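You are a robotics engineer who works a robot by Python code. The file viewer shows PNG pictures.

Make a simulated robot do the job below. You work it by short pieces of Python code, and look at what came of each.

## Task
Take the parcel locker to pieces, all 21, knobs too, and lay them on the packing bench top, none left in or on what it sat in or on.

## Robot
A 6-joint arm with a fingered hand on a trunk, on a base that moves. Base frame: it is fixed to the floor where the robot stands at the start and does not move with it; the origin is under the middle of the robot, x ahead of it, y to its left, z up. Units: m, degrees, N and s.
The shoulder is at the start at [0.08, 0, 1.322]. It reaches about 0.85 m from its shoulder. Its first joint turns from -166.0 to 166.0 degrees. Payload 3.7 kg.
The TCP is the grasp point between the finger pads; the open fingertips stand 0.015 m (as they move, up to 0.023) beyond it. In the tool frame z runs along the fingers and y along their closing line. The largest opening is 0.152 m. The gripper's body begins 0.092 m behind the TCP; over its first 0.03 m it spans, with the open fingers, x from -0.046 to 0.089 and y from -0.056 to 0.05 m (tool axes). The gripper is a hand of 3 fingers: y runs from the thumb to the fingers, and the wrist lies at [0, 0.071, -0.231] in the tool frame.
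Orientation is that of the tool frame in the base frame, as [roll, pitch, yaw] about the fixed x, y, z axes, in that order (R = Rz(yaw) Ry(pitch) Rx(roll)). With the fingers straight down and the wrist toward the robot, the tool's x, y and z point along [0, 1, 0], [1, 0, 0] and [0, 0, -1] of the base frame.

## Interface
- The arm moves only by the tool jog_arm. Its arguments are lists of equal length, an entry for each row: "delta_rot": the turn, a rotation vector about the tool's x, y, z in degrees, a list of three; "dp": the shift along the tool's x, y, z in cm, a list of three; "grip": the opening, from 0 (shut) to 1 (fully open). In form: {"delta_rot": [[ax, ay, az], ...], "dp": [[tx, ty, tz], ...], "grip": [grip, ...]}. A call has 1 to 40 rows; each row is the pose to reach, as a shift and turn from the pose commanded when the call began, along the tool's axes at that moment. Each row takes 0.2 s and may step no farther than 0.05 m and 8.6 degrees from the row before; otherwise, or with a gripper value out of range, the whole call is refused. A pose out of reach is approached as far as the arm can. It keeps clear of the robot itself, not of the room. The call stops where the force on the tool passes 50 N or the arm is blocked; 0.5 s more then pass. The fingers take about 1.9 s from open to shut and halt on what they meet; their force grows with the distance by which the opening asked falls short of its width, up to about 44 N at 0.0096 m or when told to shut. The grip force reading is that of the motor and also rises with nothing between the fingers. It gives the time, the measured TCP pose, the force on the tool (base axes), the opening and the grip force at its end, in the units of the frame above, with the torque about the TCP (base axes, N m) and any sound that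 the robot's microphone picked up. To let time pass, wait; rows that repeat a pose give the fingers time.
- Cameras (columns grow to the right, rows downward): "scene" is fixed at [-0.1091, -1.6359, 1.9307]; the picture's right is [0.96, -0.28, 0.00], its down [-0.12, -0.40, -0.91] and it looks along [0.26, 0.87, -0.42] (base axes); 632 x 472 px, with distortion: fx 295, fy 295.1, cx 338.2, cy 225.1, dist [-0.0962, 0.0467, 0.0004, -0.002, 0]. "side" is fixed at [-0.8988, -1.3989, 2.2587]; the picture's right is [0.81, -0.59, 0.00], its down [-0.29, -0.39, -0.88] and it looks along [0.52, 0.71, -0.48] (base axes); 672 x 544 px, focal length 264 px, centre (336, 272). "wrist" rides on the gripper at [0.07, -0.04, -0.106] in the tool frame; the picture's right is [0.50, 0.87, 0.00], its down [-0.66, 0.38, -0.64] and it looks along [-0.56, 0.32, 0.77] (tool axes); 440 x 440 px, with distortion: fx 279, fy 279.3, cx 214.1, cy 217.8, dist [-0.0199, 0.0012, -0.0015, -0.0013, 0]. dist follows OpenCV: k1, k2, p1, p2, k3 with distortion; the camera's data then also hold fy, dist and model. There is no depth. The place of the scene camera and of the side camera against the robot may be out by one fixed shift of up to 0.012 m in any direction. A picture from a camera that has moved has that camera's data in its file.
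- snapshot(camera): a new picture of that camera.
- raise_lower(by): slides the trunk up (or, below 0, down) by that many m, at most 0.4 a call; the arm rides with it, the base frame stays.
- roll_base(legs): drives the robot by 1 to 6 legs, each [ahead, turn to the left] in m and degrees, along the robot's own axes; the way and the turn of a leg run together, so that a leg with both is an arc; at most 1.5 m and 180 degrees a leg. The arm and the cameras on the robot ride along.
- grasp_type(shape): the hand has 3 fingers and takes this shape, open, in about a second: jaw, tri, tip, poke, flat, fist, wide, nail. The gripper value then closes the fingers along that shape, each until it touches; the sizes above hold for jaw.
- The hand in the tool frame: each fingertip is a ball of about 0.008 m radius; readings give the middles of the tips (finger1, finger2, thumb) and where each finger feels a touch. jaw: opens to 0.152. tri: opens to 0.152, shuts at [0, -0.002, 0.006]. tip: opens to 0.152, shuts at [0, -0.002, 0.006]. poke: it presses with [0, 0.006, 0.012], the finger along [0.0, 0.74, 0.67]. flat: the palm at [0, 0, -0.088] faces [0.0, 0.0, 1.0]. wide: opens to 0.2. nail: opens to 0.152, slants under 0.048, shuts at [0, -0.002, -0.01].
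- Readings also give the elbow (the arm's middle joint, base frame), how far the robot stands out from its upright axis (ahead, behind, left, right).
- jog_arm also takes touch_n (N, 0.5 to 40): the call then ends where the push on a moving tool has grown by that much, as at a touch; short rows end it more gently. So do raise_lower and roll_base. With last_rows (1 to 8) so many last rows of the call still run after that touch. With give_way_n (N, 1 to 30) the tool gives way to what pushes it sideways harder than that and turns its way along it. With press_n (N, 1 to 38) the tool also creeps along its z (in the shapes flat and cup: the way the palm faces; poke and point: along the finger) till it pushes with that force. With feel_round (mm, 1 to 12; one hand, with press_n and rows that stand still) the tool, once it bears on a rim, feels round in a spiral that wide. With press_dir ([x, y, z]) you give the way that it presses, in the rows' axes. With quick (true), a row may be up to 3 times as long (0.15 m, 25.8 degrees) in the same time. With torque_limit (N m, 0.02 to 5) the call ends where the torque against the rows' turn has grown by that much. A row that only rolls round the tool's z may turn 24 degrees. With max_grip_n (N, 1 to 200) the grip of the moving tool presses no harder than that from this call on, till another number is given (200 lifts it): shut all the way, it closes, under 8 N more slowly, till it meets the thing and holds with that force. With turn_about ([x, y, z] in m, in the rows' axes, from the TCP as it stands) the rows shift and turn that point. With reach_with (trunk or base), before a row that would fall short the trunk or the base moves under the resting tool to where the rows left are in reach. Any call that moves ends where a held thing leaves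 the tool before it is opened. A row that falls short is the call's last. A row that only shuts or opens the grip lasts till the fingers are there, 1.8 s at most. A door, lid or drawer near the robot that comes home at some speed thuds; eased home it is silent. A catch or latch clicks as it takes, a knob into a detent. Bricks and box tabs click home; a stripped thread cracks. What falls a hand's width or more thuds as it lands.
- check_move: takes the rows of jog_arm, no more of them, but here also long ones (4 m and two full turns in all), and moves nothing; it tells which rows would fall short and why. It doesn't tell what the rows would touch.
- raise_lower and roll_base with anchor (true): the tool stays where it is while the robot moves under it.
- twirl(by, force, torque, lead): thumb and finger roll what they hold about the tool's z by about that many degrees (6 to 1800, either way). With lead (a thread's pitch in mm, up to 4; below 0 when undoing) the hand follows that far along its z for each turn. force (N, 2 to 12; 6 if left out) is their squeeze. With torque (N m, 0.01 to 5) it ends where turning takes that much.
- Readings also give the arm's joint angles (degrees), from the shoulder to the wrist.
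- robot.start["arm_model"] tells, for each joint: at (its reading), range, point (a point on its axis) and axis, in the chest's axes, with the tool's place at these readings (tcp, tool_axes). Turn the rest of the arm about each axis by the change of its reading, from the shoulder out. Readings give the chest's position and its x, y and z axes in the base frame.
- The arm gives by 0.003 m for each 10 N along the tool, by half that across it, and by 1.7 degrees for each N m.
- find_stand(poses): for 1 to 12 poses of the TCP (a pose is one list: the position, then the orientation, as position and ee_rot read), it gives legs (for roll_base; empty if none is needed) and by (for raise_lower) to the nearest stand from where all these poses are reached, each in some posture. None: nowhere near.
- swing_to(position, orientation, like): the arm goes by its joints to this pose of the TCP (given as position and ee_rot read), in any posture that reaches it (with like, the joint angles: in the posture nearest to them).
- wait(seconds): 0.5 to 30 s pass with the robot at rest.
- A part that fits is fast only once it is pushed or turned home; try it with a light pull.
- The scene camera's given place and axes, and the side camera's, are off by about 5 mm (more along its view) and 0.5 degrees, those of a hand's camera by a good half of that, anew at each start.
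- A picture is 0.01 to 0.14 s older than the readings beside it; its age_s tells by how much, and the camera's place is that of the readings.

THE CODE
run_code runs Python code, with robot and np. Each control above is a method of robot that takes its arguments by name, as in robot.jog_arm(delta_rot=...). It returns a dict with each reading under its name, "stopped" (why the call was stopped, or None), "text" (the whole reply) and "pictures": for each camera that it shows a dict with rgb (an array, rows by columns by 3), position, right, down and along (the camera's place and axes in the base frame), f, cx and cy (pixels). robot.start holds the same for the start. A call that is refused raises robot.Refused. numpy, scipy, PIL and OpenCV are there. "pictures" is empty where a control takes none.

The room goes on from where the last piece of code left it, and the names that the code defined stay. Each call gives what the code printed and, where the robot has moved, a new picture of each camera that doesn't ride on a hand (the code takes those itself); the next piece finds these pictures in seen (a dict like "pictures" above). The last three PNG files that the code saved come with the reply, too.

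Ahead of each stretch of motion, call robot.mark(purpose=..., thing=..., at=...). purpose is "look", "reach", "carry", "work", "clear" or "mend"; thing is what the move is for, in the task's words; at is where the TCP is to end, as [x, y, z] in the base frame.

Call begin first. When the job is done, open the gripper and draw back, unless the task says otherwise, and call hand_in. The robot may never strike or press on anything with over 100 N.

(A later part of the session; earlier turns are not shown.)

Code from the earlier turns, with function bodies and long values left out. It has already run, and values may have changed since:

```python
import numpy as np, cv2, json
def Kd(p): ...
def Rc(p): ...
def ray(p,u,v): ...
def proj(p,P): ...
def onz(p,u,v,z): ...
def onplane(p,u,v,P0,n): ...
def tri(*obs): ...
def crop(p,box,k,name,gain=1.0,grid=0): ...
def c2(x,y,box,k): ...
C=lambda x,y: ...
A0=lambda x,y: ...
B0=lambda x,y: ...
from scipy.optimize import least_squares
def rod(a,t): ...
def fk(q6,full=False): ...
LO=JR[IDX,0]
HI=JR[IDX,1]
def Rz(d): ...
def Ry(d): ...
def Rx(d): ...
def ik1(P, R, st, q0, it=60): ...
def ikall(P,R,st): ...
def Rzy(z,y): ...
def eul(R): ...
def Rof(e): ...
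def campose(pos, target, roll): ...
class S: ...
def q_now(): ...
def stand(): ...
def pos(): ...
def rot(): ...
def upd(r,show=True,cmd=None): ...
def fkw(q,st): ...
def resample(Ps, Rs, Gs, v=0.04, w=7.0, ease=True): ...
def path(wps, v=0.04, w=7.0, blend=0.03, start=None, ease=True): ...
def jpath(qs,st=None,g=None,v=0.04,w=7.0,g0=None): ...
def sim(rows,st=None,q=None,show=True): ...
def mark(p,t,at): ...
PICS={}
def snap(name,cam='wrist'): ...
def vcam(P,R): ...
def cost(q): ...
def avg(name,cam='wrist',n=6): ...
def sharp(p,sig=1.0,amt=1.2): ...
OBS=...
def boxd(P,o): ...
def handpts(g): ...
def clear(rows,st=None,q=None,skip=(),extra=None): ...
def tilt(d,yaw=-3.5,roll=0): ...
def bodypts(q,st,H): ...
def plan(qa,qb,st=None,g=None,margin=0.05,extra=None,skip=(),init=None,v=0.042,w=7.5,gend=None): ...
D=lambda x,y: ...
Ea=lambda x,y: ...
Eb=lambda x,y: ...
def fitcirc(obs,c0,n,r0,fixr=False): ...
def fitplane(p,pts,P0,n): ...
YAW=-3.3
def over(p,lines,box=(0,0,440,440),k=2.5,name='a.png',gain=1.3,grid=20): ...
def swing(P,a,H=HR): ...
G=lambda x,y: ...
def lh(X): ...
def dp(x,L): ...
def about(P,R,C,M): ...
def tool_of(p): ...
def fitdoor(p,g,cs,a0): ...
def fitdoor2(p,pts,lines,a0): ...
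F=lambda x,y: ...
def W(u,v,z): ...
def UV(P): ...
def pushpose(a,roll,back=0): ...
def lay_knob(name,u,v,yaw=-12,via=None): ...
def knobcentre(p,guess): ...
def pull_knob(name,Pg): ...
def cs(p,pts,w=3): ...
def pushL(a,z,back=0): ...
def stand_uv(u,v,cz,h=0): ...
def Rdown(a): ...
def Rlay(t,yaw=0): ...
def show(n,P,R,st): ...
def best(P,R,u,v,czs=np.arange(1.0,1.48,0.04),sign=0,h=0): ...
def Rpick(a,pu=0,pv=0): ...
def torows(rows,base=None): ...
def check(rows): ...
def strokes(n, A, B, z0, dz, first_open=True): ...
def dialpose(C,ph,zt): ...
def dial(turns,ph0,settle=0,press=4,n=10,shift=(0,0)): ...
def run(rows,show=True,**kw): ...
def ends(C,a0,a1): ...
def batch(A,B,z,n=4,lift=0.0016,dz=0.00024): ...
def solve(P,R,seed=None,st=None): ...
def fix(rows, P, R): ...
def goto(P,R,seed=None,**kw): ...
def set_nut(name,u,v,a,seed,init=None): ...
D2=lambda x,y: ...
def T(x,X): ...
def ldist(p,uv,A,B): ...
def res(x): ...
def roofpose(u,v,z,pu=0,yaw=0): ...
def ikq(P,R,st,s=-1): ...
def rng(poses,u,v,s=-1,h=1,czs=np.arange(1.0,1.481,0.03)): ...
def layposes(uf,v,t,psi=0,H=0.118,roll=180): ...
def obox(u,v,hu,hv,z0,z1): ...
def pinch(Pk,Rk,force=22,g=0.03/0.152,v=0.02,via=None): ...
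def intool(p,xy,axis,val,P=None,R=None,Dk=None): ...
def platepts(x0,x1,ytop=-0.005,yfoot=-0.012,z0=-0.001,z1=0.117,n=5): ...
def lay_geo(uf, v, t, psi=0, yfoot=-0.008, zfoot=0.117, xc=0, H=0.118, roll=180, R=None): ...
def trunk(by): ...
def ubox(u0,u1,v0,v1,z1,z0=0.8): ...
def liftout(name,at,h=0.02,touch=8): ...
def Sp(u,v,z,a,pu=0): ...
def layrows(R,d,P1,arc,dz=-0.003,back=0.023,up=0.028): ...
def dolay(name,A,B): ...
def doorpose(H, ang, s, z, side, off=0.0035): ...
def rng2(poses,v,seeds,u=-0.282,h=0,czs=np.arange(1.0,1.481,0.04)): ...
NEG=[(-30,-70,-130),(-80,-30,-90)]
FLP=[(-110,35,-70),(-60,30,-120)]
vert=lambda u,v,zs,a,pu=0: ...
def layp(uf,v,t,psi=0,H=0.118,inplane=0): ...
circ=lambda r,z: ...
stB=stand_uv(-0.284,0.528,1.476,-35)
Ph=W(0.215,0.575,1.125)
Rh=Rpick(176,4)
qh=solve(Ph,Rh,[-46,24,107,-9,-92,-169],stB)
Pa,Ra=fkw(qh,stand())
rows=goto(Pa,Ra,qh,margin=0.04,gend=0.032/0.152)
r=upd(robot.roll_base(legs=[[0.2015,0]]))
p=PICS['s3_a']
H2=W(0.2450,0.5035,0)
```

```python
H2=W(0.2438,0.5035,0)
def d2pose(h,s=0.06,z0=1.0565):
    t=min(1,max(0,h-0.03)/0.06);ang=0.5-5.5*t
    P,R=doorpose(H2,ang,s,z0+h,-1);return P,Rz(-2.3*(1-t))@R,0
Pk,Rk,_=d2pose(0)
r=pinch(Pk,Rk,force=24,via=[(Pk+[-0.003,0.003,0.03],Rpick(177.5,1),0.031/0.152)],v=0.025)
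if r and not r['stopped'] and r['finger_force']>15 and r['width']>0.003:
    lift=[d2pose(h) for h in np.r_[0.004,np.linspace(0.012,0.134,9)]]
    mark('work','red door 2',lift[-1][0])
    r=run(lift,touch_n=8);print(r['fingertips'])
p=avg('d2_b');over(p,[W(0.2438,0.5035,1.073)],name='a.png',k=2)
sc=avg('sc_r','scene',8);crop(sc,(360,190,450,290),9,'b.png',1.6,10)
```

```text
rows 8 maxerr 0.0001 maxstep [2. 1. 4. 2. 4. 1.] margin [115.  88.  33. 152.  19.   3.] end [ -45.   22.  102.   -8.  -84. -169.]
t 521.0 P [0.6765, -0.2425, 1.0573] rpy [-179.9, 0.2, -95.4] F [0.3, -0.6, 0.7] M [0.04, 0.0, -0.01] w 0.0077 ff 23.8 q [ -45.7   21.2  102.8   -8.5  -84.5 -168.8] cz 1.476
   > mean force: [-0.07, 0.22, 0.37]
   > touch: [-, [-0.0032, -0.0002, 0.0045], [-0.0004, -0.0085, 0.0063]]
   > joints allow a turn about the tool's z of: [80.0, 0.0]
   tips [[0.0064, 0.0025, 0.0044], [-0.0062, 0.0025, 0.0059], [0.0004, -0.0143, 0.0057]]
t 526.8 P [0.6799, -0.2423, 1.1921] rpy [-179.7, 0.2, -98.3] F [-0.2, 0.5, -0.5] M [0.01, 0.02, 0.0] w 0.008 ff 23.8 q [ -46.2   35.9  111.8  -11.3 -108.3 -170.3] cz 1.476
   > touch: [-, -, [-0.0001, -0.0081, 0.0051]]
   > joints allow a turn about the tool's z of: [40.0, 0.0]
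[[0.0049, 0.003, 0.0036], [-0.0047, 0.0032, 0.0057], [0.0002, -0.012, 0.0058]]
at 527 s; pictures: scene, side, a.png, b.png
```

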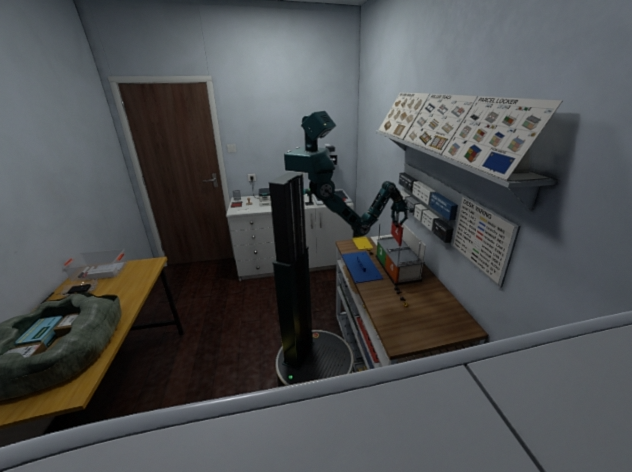

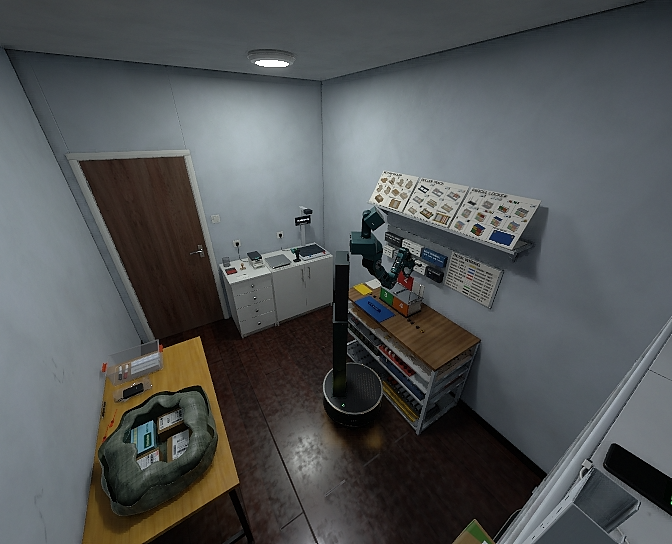

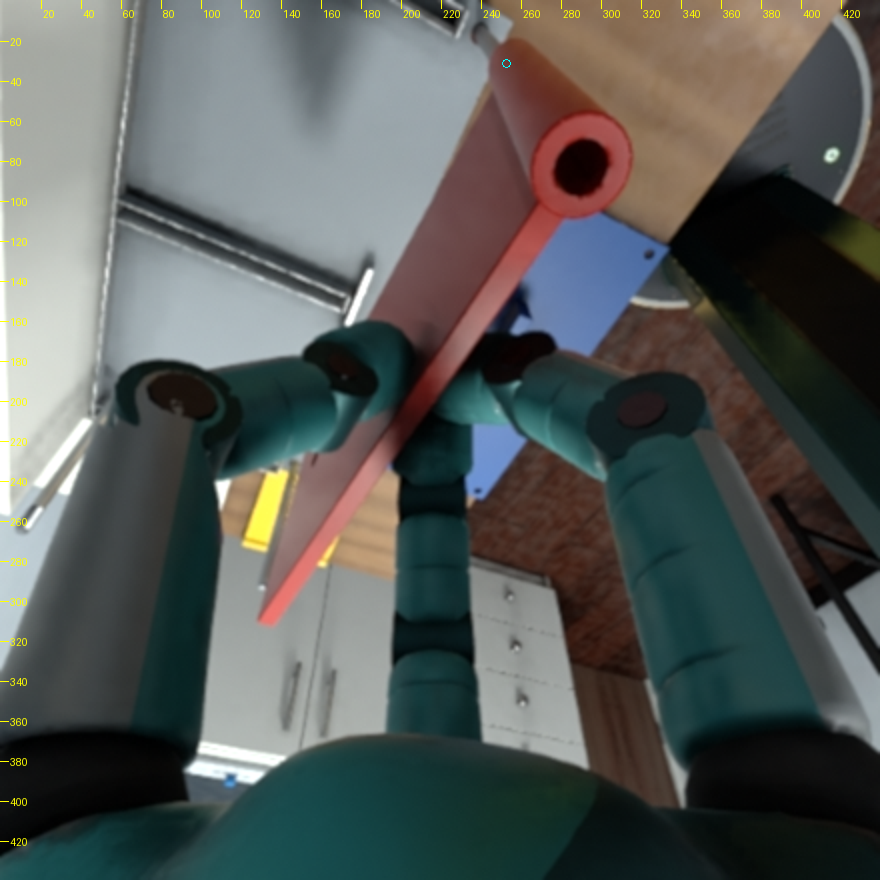

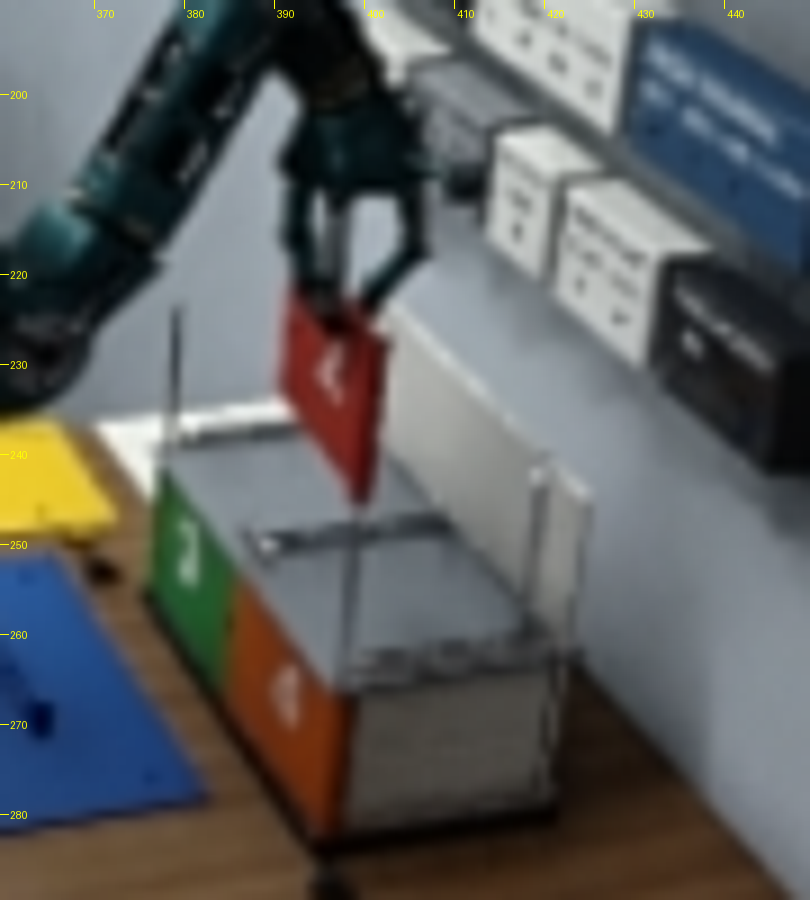

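```python
p=PICS['d2_b']
print([intool(p,xy,2,0.109) for xy in((488,90),(372,315),(512,62))],[intool(p,xy,2,-0.0067) for xy in((582,166),(258,622),(274,625))])
OBS.pop('D2')
def rngnow(poses,seeds):
    x,y,h,_=stand();b=UV(np.r_[x,y,0]);return rng2(poses,b[1],seeds,u=b[0],h=h-YAW,czs=np.arange(1.0,1.481,0.02))
ex=platepts(-0.107,0.068,-0.005,-0.005,-0.007,0.109,12)
R,d,P1,arc=lay_geo(0.199,0.033,42,psi=-90,yfoot=0.0,zfoot=0.109,xc=-0.019,H=0.116)
print(rngnow([(P1,R),(arc(1),R)],NEG))
DZ=0.14
Pp=P1-d*0.005+[0,0,0.02+DZ]
z=S.cmd[0][2]
Pm=W(0.225,0.53,z+0.004);Rm=Rpick(165,8)
qm=solve(Pm,Rm);qp=solve(Pp,R,[0,20,70,-85,-75,-80]);print(qm.round(),qp.round())
rows=jpath([q_now(),qm,qp],v=0.042,w=7.5);rows=fix(rows,Pp,R)
Q=clear(rows,extra=ex);print(check(rows),UV(Pp));print(np.round([UV(P) for P,R_,g in rows],3))
for k in('Bu','rodRR','rodFR'):print(k,np.round([boxd(P+platepts(-0.107,0.068,-0.005,-0.005,-0.007,0.109,36)@R_.T,OBS[k]).min() for P,R_,g in rows],3))
```

```text
[array([ 0.0522, -0.0093,  0.109 ]), array([-0.0415, -0.006 ,  0.109 ]), array([ 0.0626, -0.007 ,  0.109 ])] [array([ 0.0599, -0.0072, -0.0067]), array([-0.0998, -0.0085, -0.0067]), array([-0.0988, -0.0033, -0.0067])]
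1.00-1.34 m38 top q[-15, 29, 39, -95, -72, -67]
[ -44.   30.  123.  -17. -106. -167.] [-13.  24.  65. -88. -69. -89.]
rows 17 maxerr 0.0001 maxstep [3. 3. 9. 6. 4. 8.] margin [119.  90.  25.  76.   8.   2.] end [-13.  24.  65. -88. -69. -89.]
  clearance {'boxes': (0.114, 15), 'rodRR': (0.05, 15), 'rodFR': (0.009, 45), 'Bu': (0.066, 15)}
True [0.18   0.119  1.0334]
[[0.239 0.551 1.192]
 [0.23  0.529 1.193]
 [0.232 0.504 1.189]
 [0.235 0.48  1.187]
 [0.237 0.456 1.185]
 [0.239 0.431 1.183]
 [0.241 0.404 1.181]
 [0.242 0.377 1.178]
 [0.242 0.347 1.174]
 [0.24  0.316 1.168]
 [0.237 0.282 1.16 ]
 [0.231 0.246 1.148]
 [0.223 0.209 1.131]
 [0.213 0.175 1.108]
 [0.201 0.147 1.08 ]
 [0.186 0.125 1.047]
 [0.18  0.119 1.033]]
Bu [0.139 0.13  0.112 0.095 0.079 0.066 0.072 0.102 0.144 0.19  0.233 0.271 0.307 0.339 0.366 0.389 0.396]
rodRR [0.136 0.131 0.112 0.084 0.058 0.05  0.073 0.112 0.155 0.196 0.238 0.276 0.315 0.35  0.379 0.403 0.41 ]
rodFR [0.009 0.011 0.01  0.022 0.044 0.071 0.102 0.135 0.166 0.201 0.231 0.262 0.294 0.324 0.349 0.37  0.376]
at 527 s; pictures: scene, side
```

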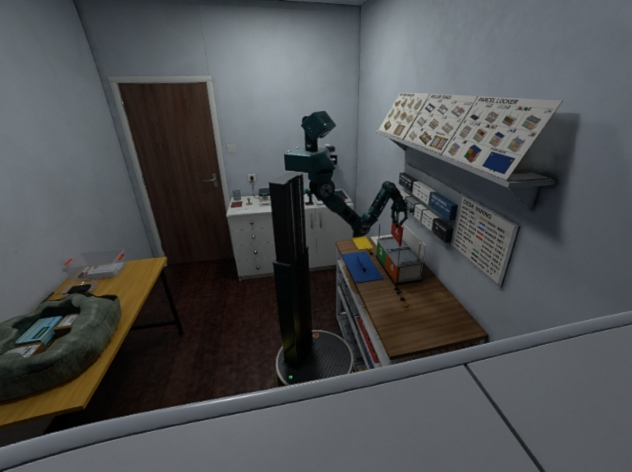

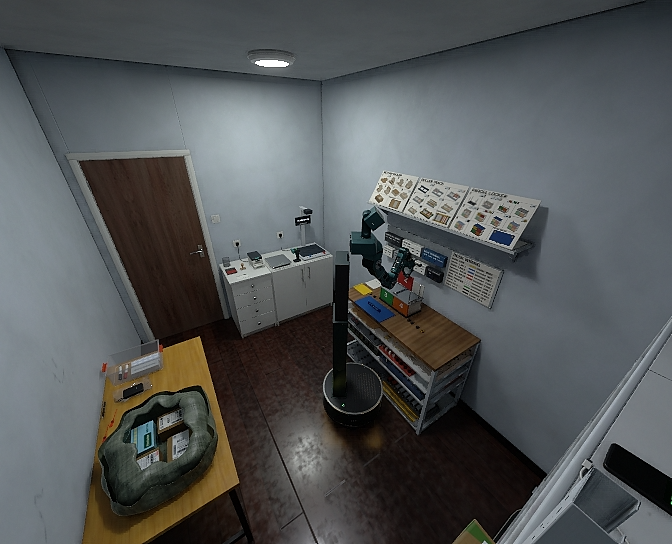

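```python
DZ=0.15;Pp=P1-d*0.005+[0,0,0.02+DZ]
Pm=W(0.225,0.53,z+0.007);qm=solve(Pm,Rm);qp=solve(Pp,R,qp)
rows=fix(jpath([q_now(),qm,qp],v=0.042,w=7.5),Pp,R);clear(rows,extra=ex)
mark('carry','red door 2',arc(1))
if check(rows):
    r=run(rows)
    if not r['stopped'] and r['width']>0.004:
        r=trunk(-DZ);print(r['fingertips'],S.cmd[0]-pos())
p=avg('d2_c');over(p,[[W(0.112,0.033,0.8),W(0.286,0.033,0.8)],[W(0.005,0.3,0.8),W(0.005,0,0.8),W(0.544,0,0.8),W(0.544,0.3,0.8)]],name='a.png',k=2)
```

```text
rows 17 maxerr 0.0001 maxstep [3. 3. 9. 6. 4. 7.] margin [119.  89.  25.  76.   8.   2.] end [-13.  23.  68. -88. -69. -92.]
  clearance {'rodRR': (0.055, 15), 'rodFR': (0.01, 36), 'Bu': (0.072, 15)}
t 530.7 P [0.5918, -0.6815, 1.0425] rpy [-132.3, 0.3, 176.6] F [-1.0, -0.5, -0.2] M [0.06, 0.05, 0.03] w 0.0081 ff 23.7 q [-13.7  22.3  69.2 -87.1 -69.7 -92.1] cz 1.476
   > touch: [-, -, [0.0001, -0.0092, 0.0049]]
   > joints allow a turn about the tool's z of: [290.0, -50.0]
t 533.1 P [0.5915, -0.6829, 0.8935] rpy [-132.3, 0.4, 176.6] F [-0.8, -0.2, -0.9] M [0.05, -0.01, 0.0] w 0.0081 ff 23.7 q [-13.7  22.3  68.9 -87.2 -69.7 -91.8] cz 1.3269
   > touch: [-, -, [-0.0001, -0.0091, 0.0052]]
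[[0.0049, 0.003, 0.0036], [-0.0047, 0.0032, 0.0057], [0.0002, -0.012, 0.0058]] [ 0.0011 -0.0007  0.0008]
at 533 s; pictures: scene, side, a.png
```

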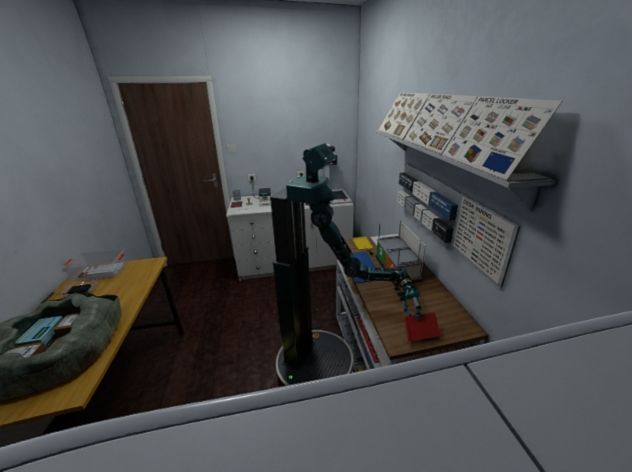

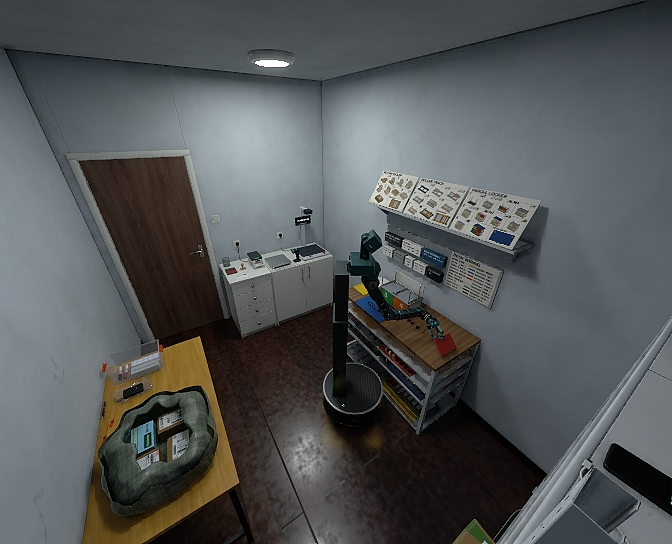

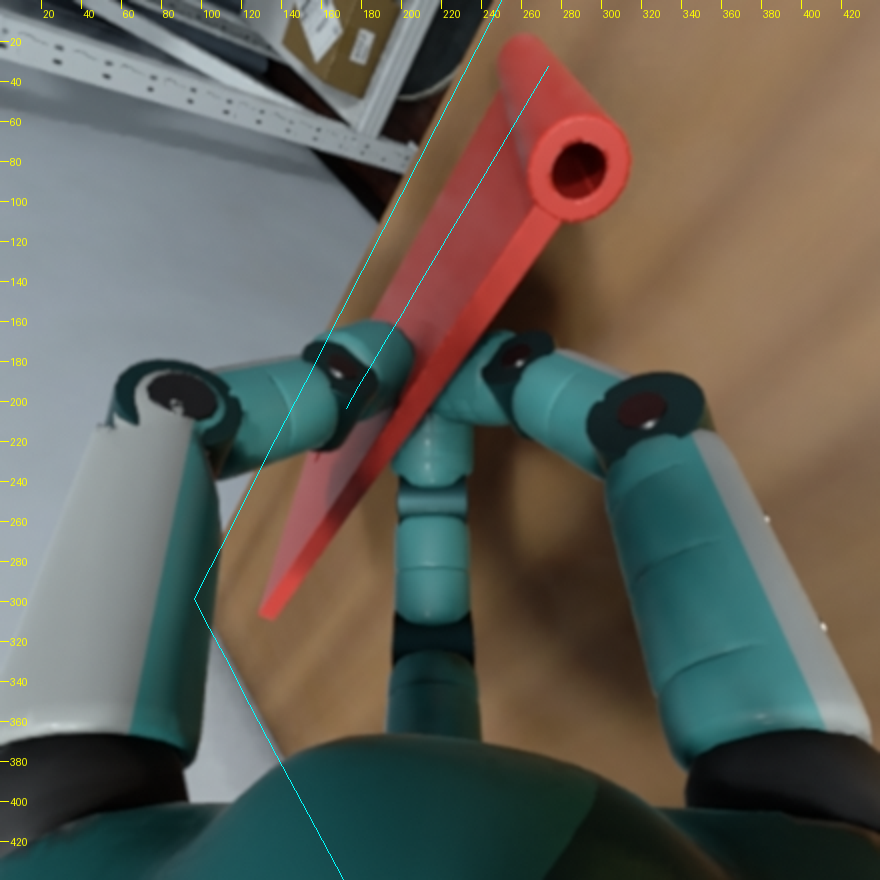

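```python
R,d,P1,arc=lay_geo(0.197,0.028,42,psi=-90,yfoot=0.0,zfoot=0.109,xc=-0.019,H=0.116)
A,B=layrows(R,d,P1,arc,dz=0.0005)
r=dolay('red door 2',A,B)
p=avg('d2_d');over(p,[[W(0.005,0.3,0.8),W(0.005,0,0.8),W(0.544,0,0.8),W(0.544,0.3,0.8)]],name='a.png',k=2)
sc=avg('sc_r','scene',8);crop(sc,(370,270,500,370),7,'b.png',1.6,10)
```

```text
rows 13 maxerr 0.0002 maxstep [1. 2. 7. 1. 1. 5.] margin [144.  87.  44.  70.  40.  83.] end [-20.  21.  61. -90. -75. -83.]
  clearance {'bench': (0.003, 0), 'rodFR': (0.081, 12), 'lower': (0.073, 12)}
t 535.8 P [0.5909, -0.6691, 0.8228] rpy [-132.1, 0.3, 176.5] F [-0.2, 2.0, -0.2] M [0.0, 0.0, 0.0] w 0.0262 ff 0.0 q [-15.4  25.3  47.9 -93.5 -71.5 -72.6] cz 1.3269
   > touch: [-, [-0.0212, 0.0057, -0.0003], -]
   > joints allow a turn about the tool's z of: [40.0, -60.0]
t 537.4 P [0.5923, -0.6325, 0.8502] rpy [-132.3, 0.3, 176.5] F [-0.6, 0.7, -1.0] M [0.01, -0.02, 0.01] w 0.0263 ff 0.0 q [-20.2  20.4  62.5 -89.5 -75.9 -82.9] cz 1.3269
   > joints allow a turn about the tool's z of: [280.0, -60.0]
at 537 s; pictures: scene, side, a.png, b.png
```

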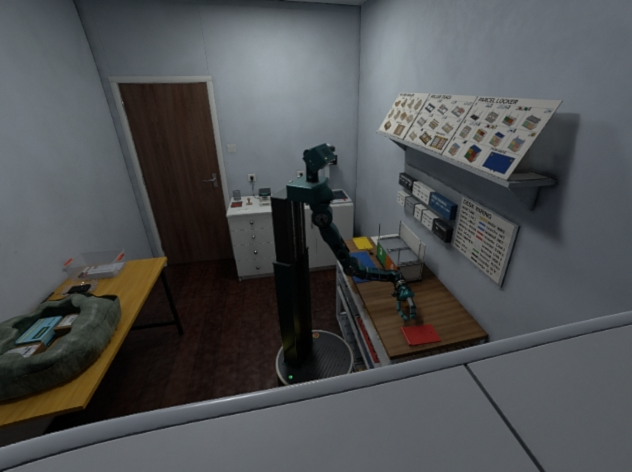

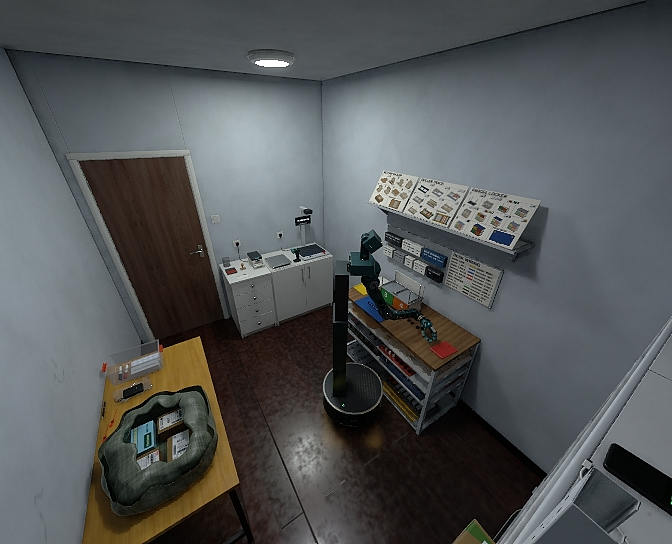

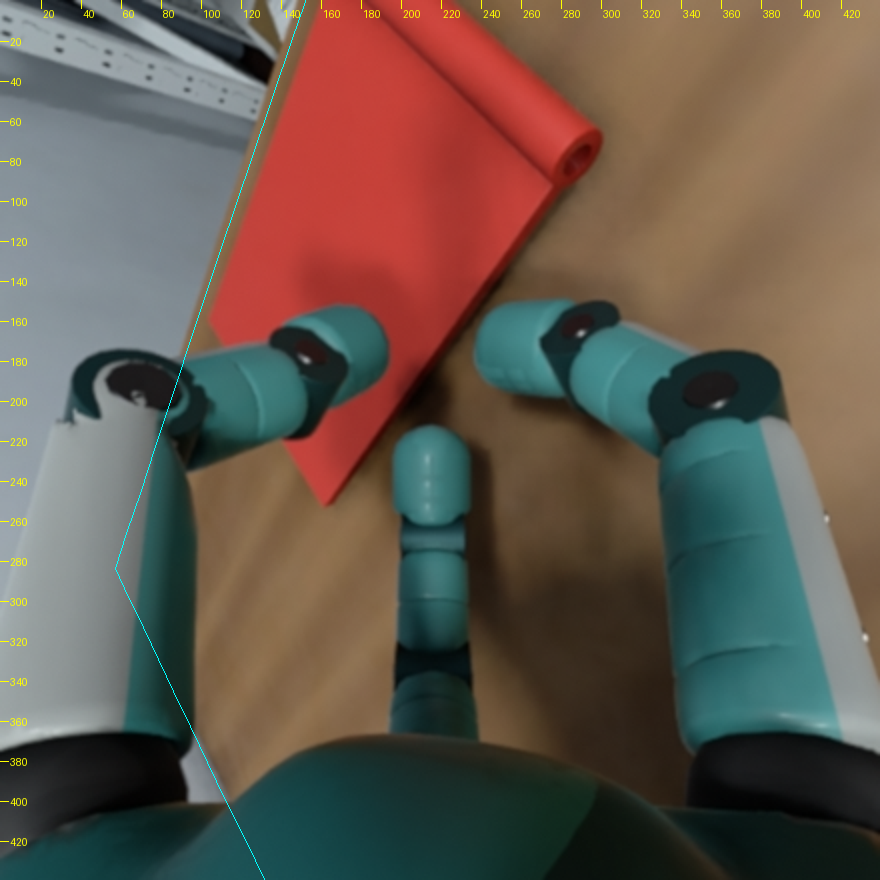

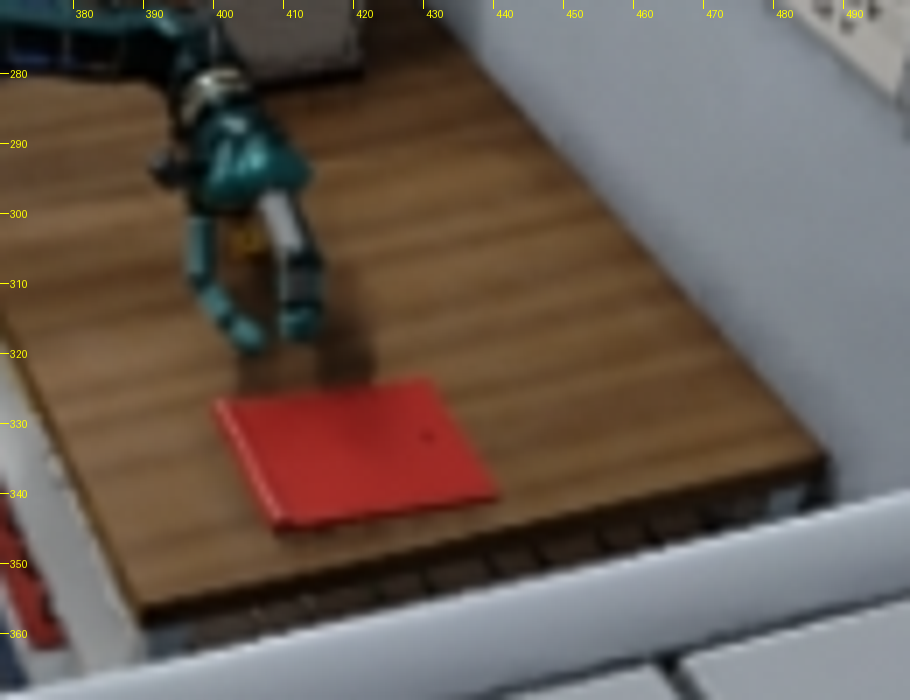

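```python
p=PICS['d2_d']
for xy,z in(((327,502),0.806),((208,320),0.806),((578,158),0.808),((400,2),0.816),((275,60),0.8)):print(np.round(UV(onz(p,*D2(*xy),z)),4))
OBS['door2']=ubox(0.108,0.29,0.008,0.13,0.816)
print('pick',rngnow(vert(0.404,0.675,(1.06,1.085),180),NEG))
Ph=W(0.395,0.675,1.102);Rh=Rpick(180,6)
qh=solve(Ph,Rh,[-50,55,70,-13,-75,-162]);print(qh.round())
rows=goto(Ph,Rh,qh,margin=0.04,gend=0.03/0.152)
Q=clear(rows);print(np.round([UV(P) for P,R_,g in rows],3))
exB=platepts(-0.166,0.175,-0.005,-0.005,-0.005,0.113,24)
R,d,P1,arc=lay_geo(0.531,0.172,44,yfoot=0.0,zfoot=0.113,xc=0.005)
print('lay',rngnow([(P1,R),(arc(1),R)],FLP))
for P,R_,s in((W(0.395,0.675,1.13),tilt(50,YAW,180),qh),(W(0.30,0.62,1.205),tilt(44,YAW-3,180),qh),(W(0.25,0.42,1.15),tilt(44,YAW-28,180),qh),(W(0.28,0.28,1.03),tilt(46,YAW-38,180),[-10,20,90,-40,-20,-140]),(P1+[-0.03,0,0.02+0.12],R,[7,35,60,-100,37,-85])):
    print(ik1(P,R_,stand(),s)[0].round(),round(ik1(P,R_,stand(),s)[1],4))
```

```text
[0.281  0.1329 0.806 ]
[0.2794 0.0167 0.806 ]
[0.1209 0.1406 0.808 ]
[0.1179 0.0658 0.816 ]
[ 0.1632 -0.0066  0.8   ]
pick 1.16-1.44 m10 top q[-52, 63, 34, -14, -60, -159]
[ -54.   63.   63.  -14.  -81. -164.]
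rows 20 maxerr 0.0002 maxstep [2. 5. 2. 7. 6. 8.] margin [110.  60.  60.  79.   9.   8.] end [ -54.   63.   62.  -14.  -81. -164.]
  clearance {'bench': (0.047, 3), 'shelf': (0.111, 12), 'wall': (0.105, 10), 'boxes': (0.038, 10), 'rodRL': (0.105, 4), 'rodRR': (0.039, 3), 'rodFR': (0.045, 12), 'lower': (0.064, 12), 'Bu': (0.024, 6), 'door2': (0.054, 3)}
[[0.189 0.177 0.867]
 [0.209 0.198 0.893]
 [0.229 0.223 0.918]
 [0.247 0.25  0.942]
 [0.263 0.277 0.967]
 [0.278 0.304 0.992]
 [0.291 0.332 1.017]
 [0.303 0.361 1.042]
 [0.314 0.391 1.067]
 [0.323 0.421 1.091]
 [0.332 0.45  1.111]
 [0.34  0.477 1.125]
 [0.347 0.502 1.135]
 [0.356 0.527 1.14 ]
 [0.364 0.551 1.141]
 [0.373 0.576 1.138]
 [0.381 0.603 1.13 ]
 [0.388 0.631 1.12 ]
 [0.393 0.662 1.107]
 [0.395 0.675 1.102]]
lay 1.00-1.22 m16 top q[2, 51, 25, -77, 37, -109]
[ -58.   41.   96.  -27.  -61. -162.] 0.0
[ -59.   36.  127.  -28.  -80. -172.] 0.0017
[ -40.   22.  138.  -35.  -78. -169.] 0.0
[ -21.   15.  115.  -32.  -51. -156.] 0.0
[   2.   45.   57. -111.   39.  -66.] 0.0
at 537 s; pictures: none, as the robot has not moved
```

```python
mark('reach','upper back wall',W(0.404,0.672,1.06))
if check(rows):
    r=run(rows)
    p=avg('b1_a');over(p,[[W(0.408,0.5,1.066),W(0.408,0.84,1.066)],W(0.388,0.82,1.088)],name='a.png',k=2)
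    print(S.cmd[0]-pos())
    sc=avg('sc_r','scene',8);crop(sc,(370,180,460,280),9,'b.png',1.6,10)
```

```text
t 542.1 P [0.8377, -0.1403, 1.1007] rpy [-173.7, 0.2, -93.3] F [0.3, 0.6, 0.9] M [-0.02, 0.0, -0.01] w 0.0297 ff 0.0 q [ -54.3   61.9   64.1  -14.5  -81.7 -163.6] cz 1.3269
   > joints allow a turn about the tool's z of: [60.0, 0.0]
[ 0.0015 -0.0006  0.0013]
at 542 s; pictures: scene, side, a.png, b.png
```

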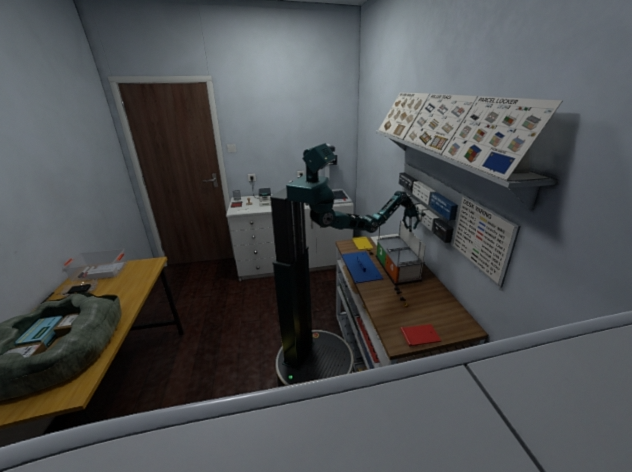

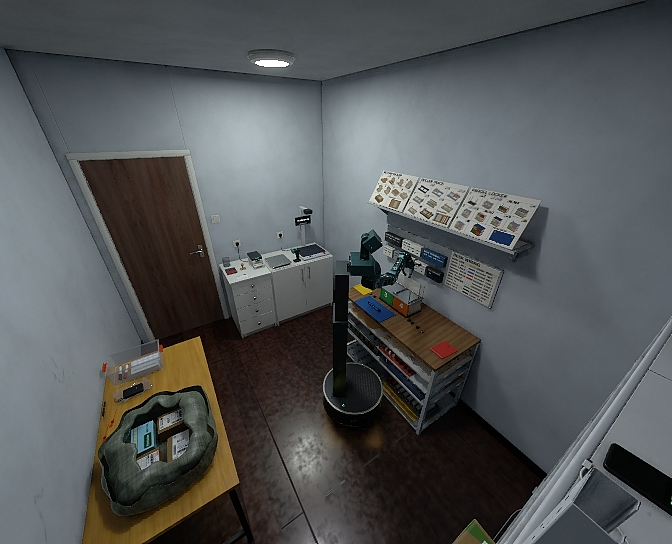

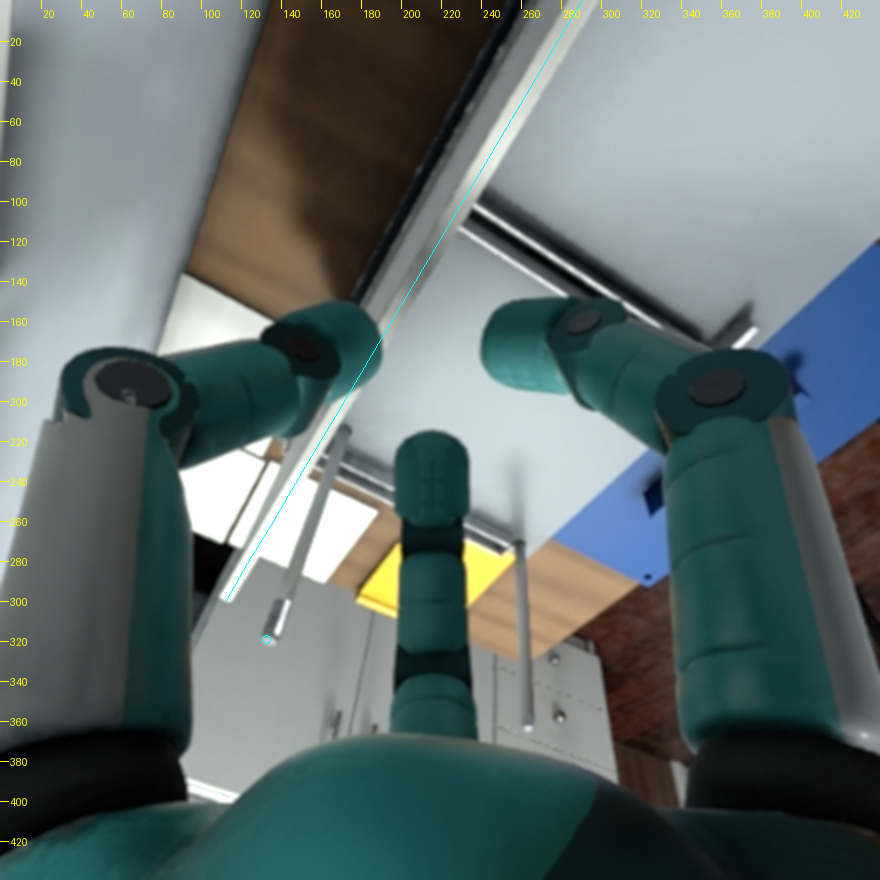

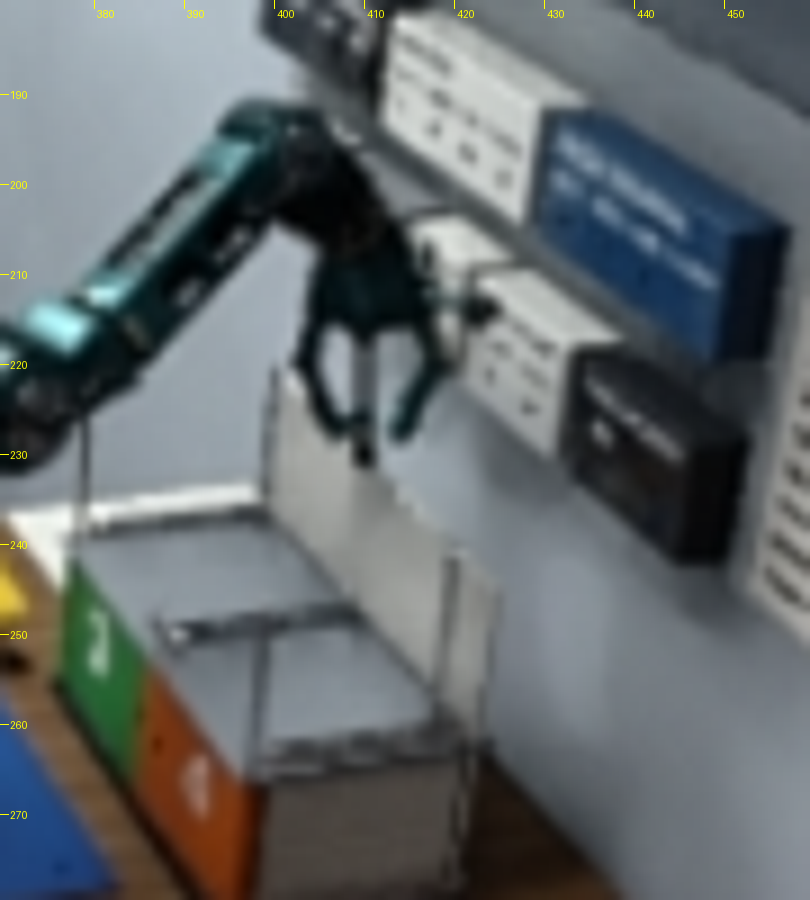

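```python
Pk=W(0.4055,0.6715,1.0625);Rk=Rdown(180)
clear([(Pk,Rk,0.2)],skip=('Bu',))
r=pinch(Pk,Rk,force=36,via=[(Pk+[-0.002,0,0.02],Rpick(180,2),0.03/0.152)])
if r and not r['stopped'] and r['finger_force']>15 and r['width']>0.003:
    r=liftout('upper back wall',W(0.42,0.175,0.824),0.022)
p=avg('b1_b');over(p,[],name='a.png',k=2)
sc=avg('sc_r','scene',8);crop(sc,(370,180,460,280),9,'b.png',1.6,10)
```

```text
rows 1 maxerr 0.0000 maxstep [ 2.  6. 20.  2.  8.  1.] margin [112.  57.  42. 152.  41.  10.] end [ -52.   67.   44.  -12.  -74. -162.]
  clearance {'wall': (0.082, 10), 'boxes': (0.015, 10), 'rodRL': (0.099, 4), 'rodRR': (0.099, 1), 'lower': (0.09, 0)}
rows 7 maxerr 0.0002 maxstep [1. 2. 7. 1. 3. 1.] margin [111.  57.  42. 151.  35.   8.] end [ -52.   67.   44.  -12.  -74. -163.]
t 545.5 P [0.8484, -0.1438, 1.0619] rpy [179.9, 0.2, -93.2] F [-1.7, -0.1, 0.1] M [-0.03, 0.04, 0.02] w 0.0088 ff 36.1 q [ -52.8   66.6   46.   -12.1  -74.5 -162.2] cz 1.3289
   > mean force: [-0.1, -0.11, 0.0]
   > touch: [-, -, [0.0, -0.0076, 0.0051]]
   > joints allow a turn about the tool's z of: [30.0, -10.0]
   tips [[0.005, 0.0027, 0.0055], [-0.0052, 0.0026, 0.0034], [0.0002, -0.0134, 0.0058]]
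t 547.5 P [0.8472, -0.1429, 1.0835] rpy [180.0, 0.2, -93.3] F [0.0, 0.6, -0.8] M [-0.02, 0.02, -0.04] w 0.0088 ff 36.0 q [ -52.8   68.3   47.3  -12.   -77.3 -162.9] cz 1.3289
   > touch: [-, -, [-0.0003, -0.0079, 0.0057]]
   > joints allow a turn about the tool's z of: [30.0, -10.0]
   tips [[0.005, 0.0027, 0.0055], [-0.0052, 0.0026, 0.0034], [0.0002, -0.0134, 0.0058]]
at 548 s; pictures: scene, side, a.png, b.png
```

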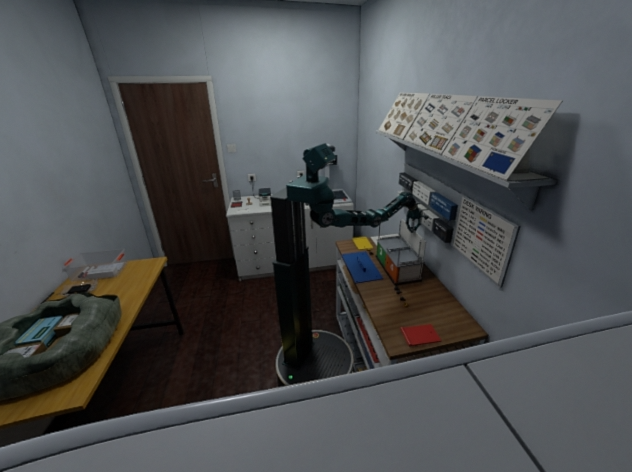

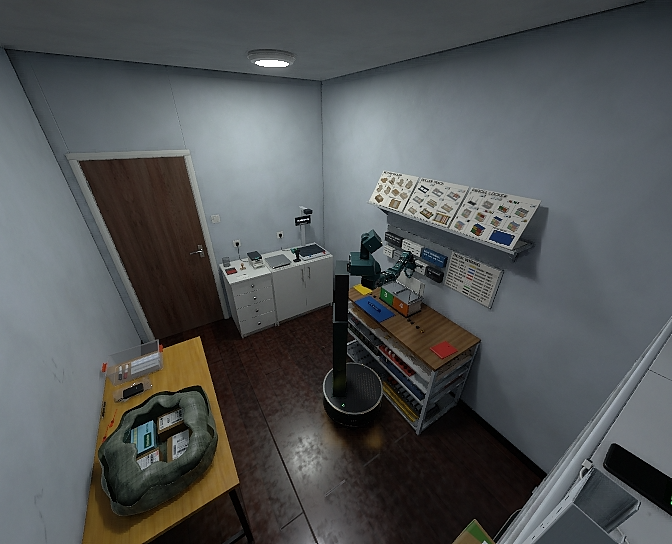

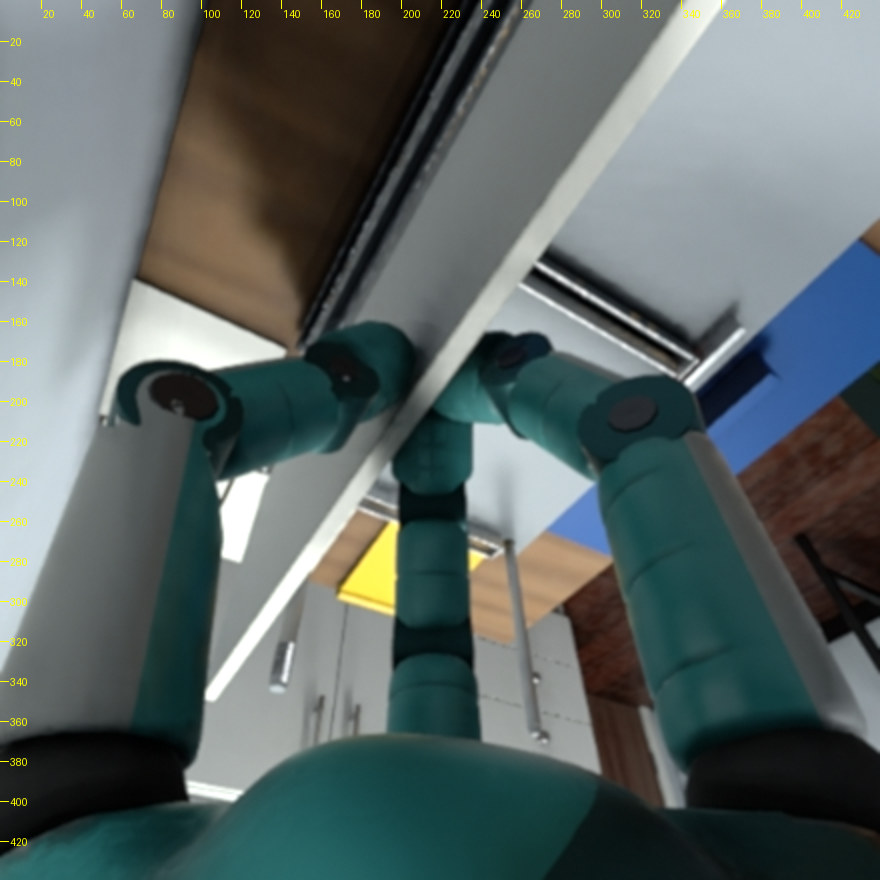

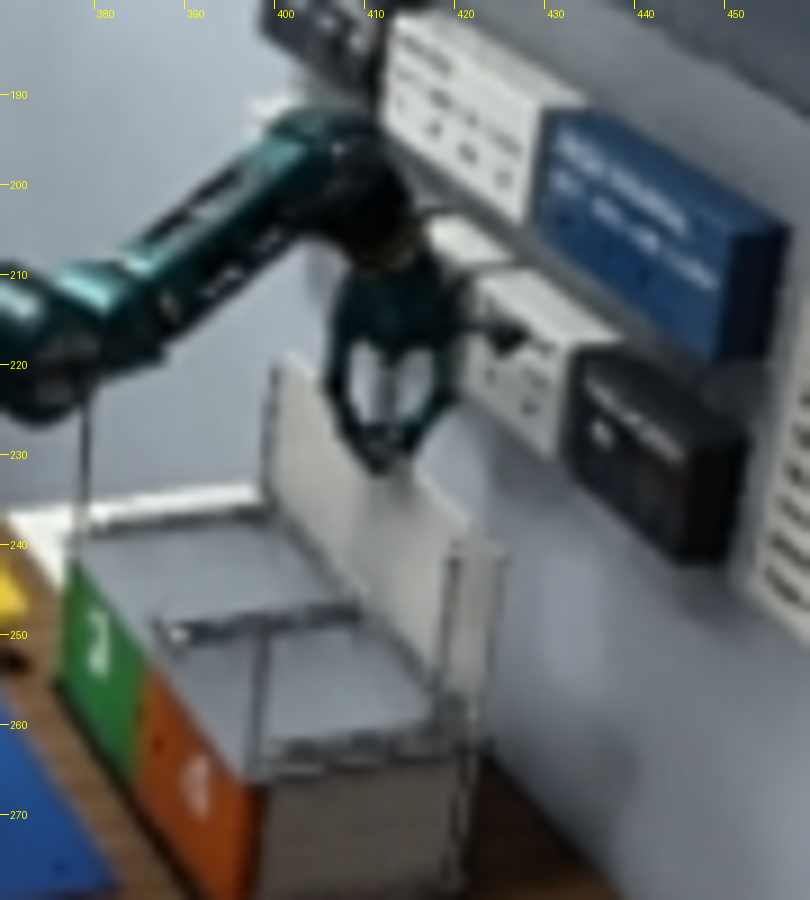

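```python
p=PICS['b1_b']
print([intool(p,xy,2,0.114) for xy in((520,2),(355,310))],[intool(p,xy,2,-0.004) for xy in((205,695),(216,702),(680,2),(724,2))])
OBS.pop('Bu')
RODS=lambda:np.array([W(u,v,z) for u,v,zt in((0.388,0.82,1.089),(0.388,0.523,1.089),(0.2445,0.838,1.074),(0.244,0.503,1.074)) for z in np.arange(zt,0.83,-0.012)])
def rod_d(P,R,box,RP):
    X=(RP-P)@R;lo,hi=box;return (np.linalg.norm(np.maximum(np.maximum(lo-X,X-hi),0),axis=1)-0.003).min()
def plan2(qs,box,margin=0.03,tmin=35,st=None,K=4,g=0,N=33,skip=(),v=0.042,w=7.0,gend=None,grow=0.2):
    st=st or stand();qs=np.array(qs,float);qa,qb=qs[0],qs[-1];RP=RODS()
    H=handpts(g)
    if box is not None:
        lo,hi=box;ex=np.array([[x,y,z] for x in np.linspace(lo[0],hi[0],7) for y in(lo[1],hi[1]) for z in(lo[2],hi[2])]);H=np.vstack([H,np.c_[ex,np.zeros(len(ex))]])
    obs=[o for k,o in OBS.items() if k not in skip]
    def dist(q):
        P,R,X,rad=bodypts(q,st,H);dd=[(boxd(X,o)-rad).min() for o in obs]
        return P,R,np.array(dd+[rod_d(P,R,box,RP) if box is not None else 1])
    T=np.linspace(0,1,N);Bs=lambda T:np.array([np.sin(np.pi*k*T) for k in range(1,K+1)]).T
    c=np.r_[0,np.cumsum(np.abs(np.diff(qs,axis=0)).max(1))];Q0=np.array([np.interp(T,c/c[-1],qs[:,k]) for k in range(6)]).T
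    lin=lambda T:qa+(qb-qa)*T[:,None]
    x0=np.linalg.lstsq(Bs(T),Q0-lin(T),rcond=None)[0].ravel()
    da,db=dist(qa)[2],dist(qb)[2];need=np.minimum(margin,np.minimum(da[None]+T[:,None]*grow,db[None]+(1-T[:,None])*grow))
    jm=np.minimum(6,np.minimum(np.minimum(qa-LO,HI-qa),np.minimum(qb-LO,HI-qb)))
    def res(x):
        Q=lin(T)+Bs(T)@x.reshape(K,6);B=[dist(q) for q in Q];Ps=np.array([b[0] for b in B]);Rs=np.array([b[1] for b in B])
        t=np.degrees(np.arcsin(-Rs[:,2,2]));dR=np.linalg.norm(np.diff(Rs,axis=0),axis=(1,2))
        return np.r_[np.diff(Ps,axis=0).ravel()*4,dR*0.4,np.radians(np.diff(Q,axis=0)).ravel()*0.5,25*np.maximum(need-np.array([b[2] for b in B]),0).ravel(),0.1*np.maximum(jm-np.minimum(Q-LO,HI-Q),0).ravel(),0.02*np.maximum(tmin-t,0),0.03*np.maximum(25-Q[:,2],0)]
    r=least_squares(res,x0,x_scale=15,max_nfev=35)
    TT=np.linspace(0,1,100);QQ=lin(TT)+Bs(TT)@r.x.reshape(K,6);Dn=[fkw(q,st) for q in QQ]
    return resample([d[0] for d in Dn],[d[1] for d in Dn],np.linspace(S.grip,S.grip if gend is None else gend,100),v,w),QQ
def report(rows,box,st=None,q=None):
    lo,hi=box;ex=np.array([[x,y,z] for x in np.linspace(lo[0],hi[0],12) for y in(lo[1],hi[1]) for z in(lo[2],hi[2])])
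    Q=clear(rows,extra=ex,st=st,q=q);RP=RODS()
    for (P,R,g),q in zip(rows,Q[1:]):print(np.round(UV(P),3),'t%.0f'%np.degrees(np.arcsin(-R[2,2])),'xaz%.0f xel%.0f'%(np.degrees(np.arctan2(R[1,0],R[0,0]))-YAW,np.degrees(np.arcsin(R[2,0]))),q.round().astype(int),'rod %.3f'%rod_d(P,R,box,RP))
    return Q
boxB=(np.array([-0.171,-0.008,-0.004]),np.array([0.171,0.002,0.114]))
R,d,P1,arc=lay_geo(0.531,0.172,44,yfoot=0.001,zfoot=0.114,xc=0.0)
DZ=0.145;Pp=P1-d*0.04+[0,0,0.02+DZ]
qp=solve(Pp,R,[2,45,57,-111,39,-66]);print(qp.round())
import time;t0=time.time()
rows,QQ=plan2([q_now(),[-58,41,96,-27,-61,-162],[-55,36,120,-30,-75,-165],[-40,24,128,-35,-70,-163],[-21,20,105,-45,-35,-140],qp],boxB,K=5)
rows=fix(rows,Pp,R);print(time.time()-t0);Q=report(rows,boxB);print(check(rows))
```

```text
[array([ 0.0785, -0.0115,  0.114 ]), array([-0.0447, -0.011 ,  0.114 ])] [array([-0.1672, -0.007 , -0.004 ]), array([-0.1711, -0.0014, -0.004 ]), array([ 0.086 , -0.0064, -0.004 ]), array([ 0.0894, -0.0007, -0.004 ])]
[   3.   44.   63. -117.   43.  -58.]
42.551191568374634
rows 22 maxerr 0.0002 maxstep [ 7.  8.  9. 10. 14. 13.] margin [112.  57.  36.  47.  12.   7.] end [   3.   44.   63. -117.   43.  -59.]
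  clearance {'bench': (0.074, 60), 'wall': (0.027, 14), 'boxes': (0.017, 10), 'rodRL': (0.025, 19), 'rodRR': (0.017, 55), 'rodFR': (0.033, 11), 'lower': (0.018, 16), 'door2': (0.079, 60)}
[0.413 0.665 1.091] t86 xaz-91 xel0 [ -52   67   50  -14  -76 -162] rod 0.017
[0.422 0.653 1.103] t80 xaz-94 xel1 [ -52   63   59  -18  -75 -162] rod 0.023
[0.426 0.64  1.116] t74 xaz-96 xel1 [ -52   60   67  -21  -74 -161] rod 0.028
[0.426 0.624 1.128] t67 xaz-98 xel2 [ -52   56   76  -25  -73 -161] rod 0.032
[0.422 0.605 1.137] t61 xaz-100 xel3 [ -52   51   84  -29  -71 -162] rod 0.036
[0.414 0.577 1.139] t54 xaz-102 xel5 [ -51   46   92  -32  -68 -163] rod 0.038
[0.404 0.538 1.136] t49 xaz-105 xel7 [ -49   41   98  -34  -64 -165] rod 0.036
[0.393 0.5   1.134] t46 xaz-108 xel6 [ -46   37  103  -35  -62 -164] rod 0.033
[0.379 0.463 1.131] t44 xaz-112 xel3 [ -42   33  108  -36  -61 -161] rod 0.033
[0.363 0.43  1.122] t43 xaz-117 xel-1 [ -40   29  111  -39  -60 -155] rod 0.034
[0.349 0.404 1.101] t42 xaz-123 xel-5 [ -38   26  111  -44  -59 -147] rod 0.033
[0.341 0.381 1.069] t41 xaz-128 xel-6 [ -36   22  109  -51  -56 -137] rod 0.042
[0.337 0.358 1.037] t39 xaz-130 xel-6 [ -35   19  104  -58  -50 -128] rod 0.060
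[0.335 0.332 1.006] t37 xaz-130 xel-6 [ -31   16   99  -66  -42 -118] rod 0.076
[0.335 0.304 0.978] t34 xaz-128 xel-5 [ -27   13   93  -75  -32 -107] rod 0.091
[0.341 0.277 0.954] t32 xaz-122 xel-4 [-20  13  87 -84 -18 -94] rod 0.103
[0.354 0.258 0.948] t32 xaz-115 xel-4 [-13  15  83 -93  -5 -84] rod 0.112
[0.371 0.24  0.954] t33 xaz-109 xel-4 [ -8  20  78 -96   7 -79] rod 0.121
[0.388 0.222 0.972] t35 xaz-102 xel-3 [  -4   26   74 -104   18  -71] rod 0.134
[0.403 0.202 0.999] t38 xaz-97 xel-2 [  -1   33   69 -109   29  -66] rod 0.150
[0.41  0.181 1.032] t42 xaz-92 xel-0 [   2   41   65 -115   39  -60] rod 0.170
[0.41  0.172 1.045] t44 xaz-90 xel0 [   3   44   63 -117   43  -59] rod 0.178
would fall short: row 18, 19, 20, 21, 22 (row 18: the arm can't take that pose from this posture; short by 0.021 m and 5.0 degrees; another posture of the arm reaches the last pose; with reach_with the robot looks for a place from which the rows are in reach)
False
at 548 s; pictures: scene, side
```

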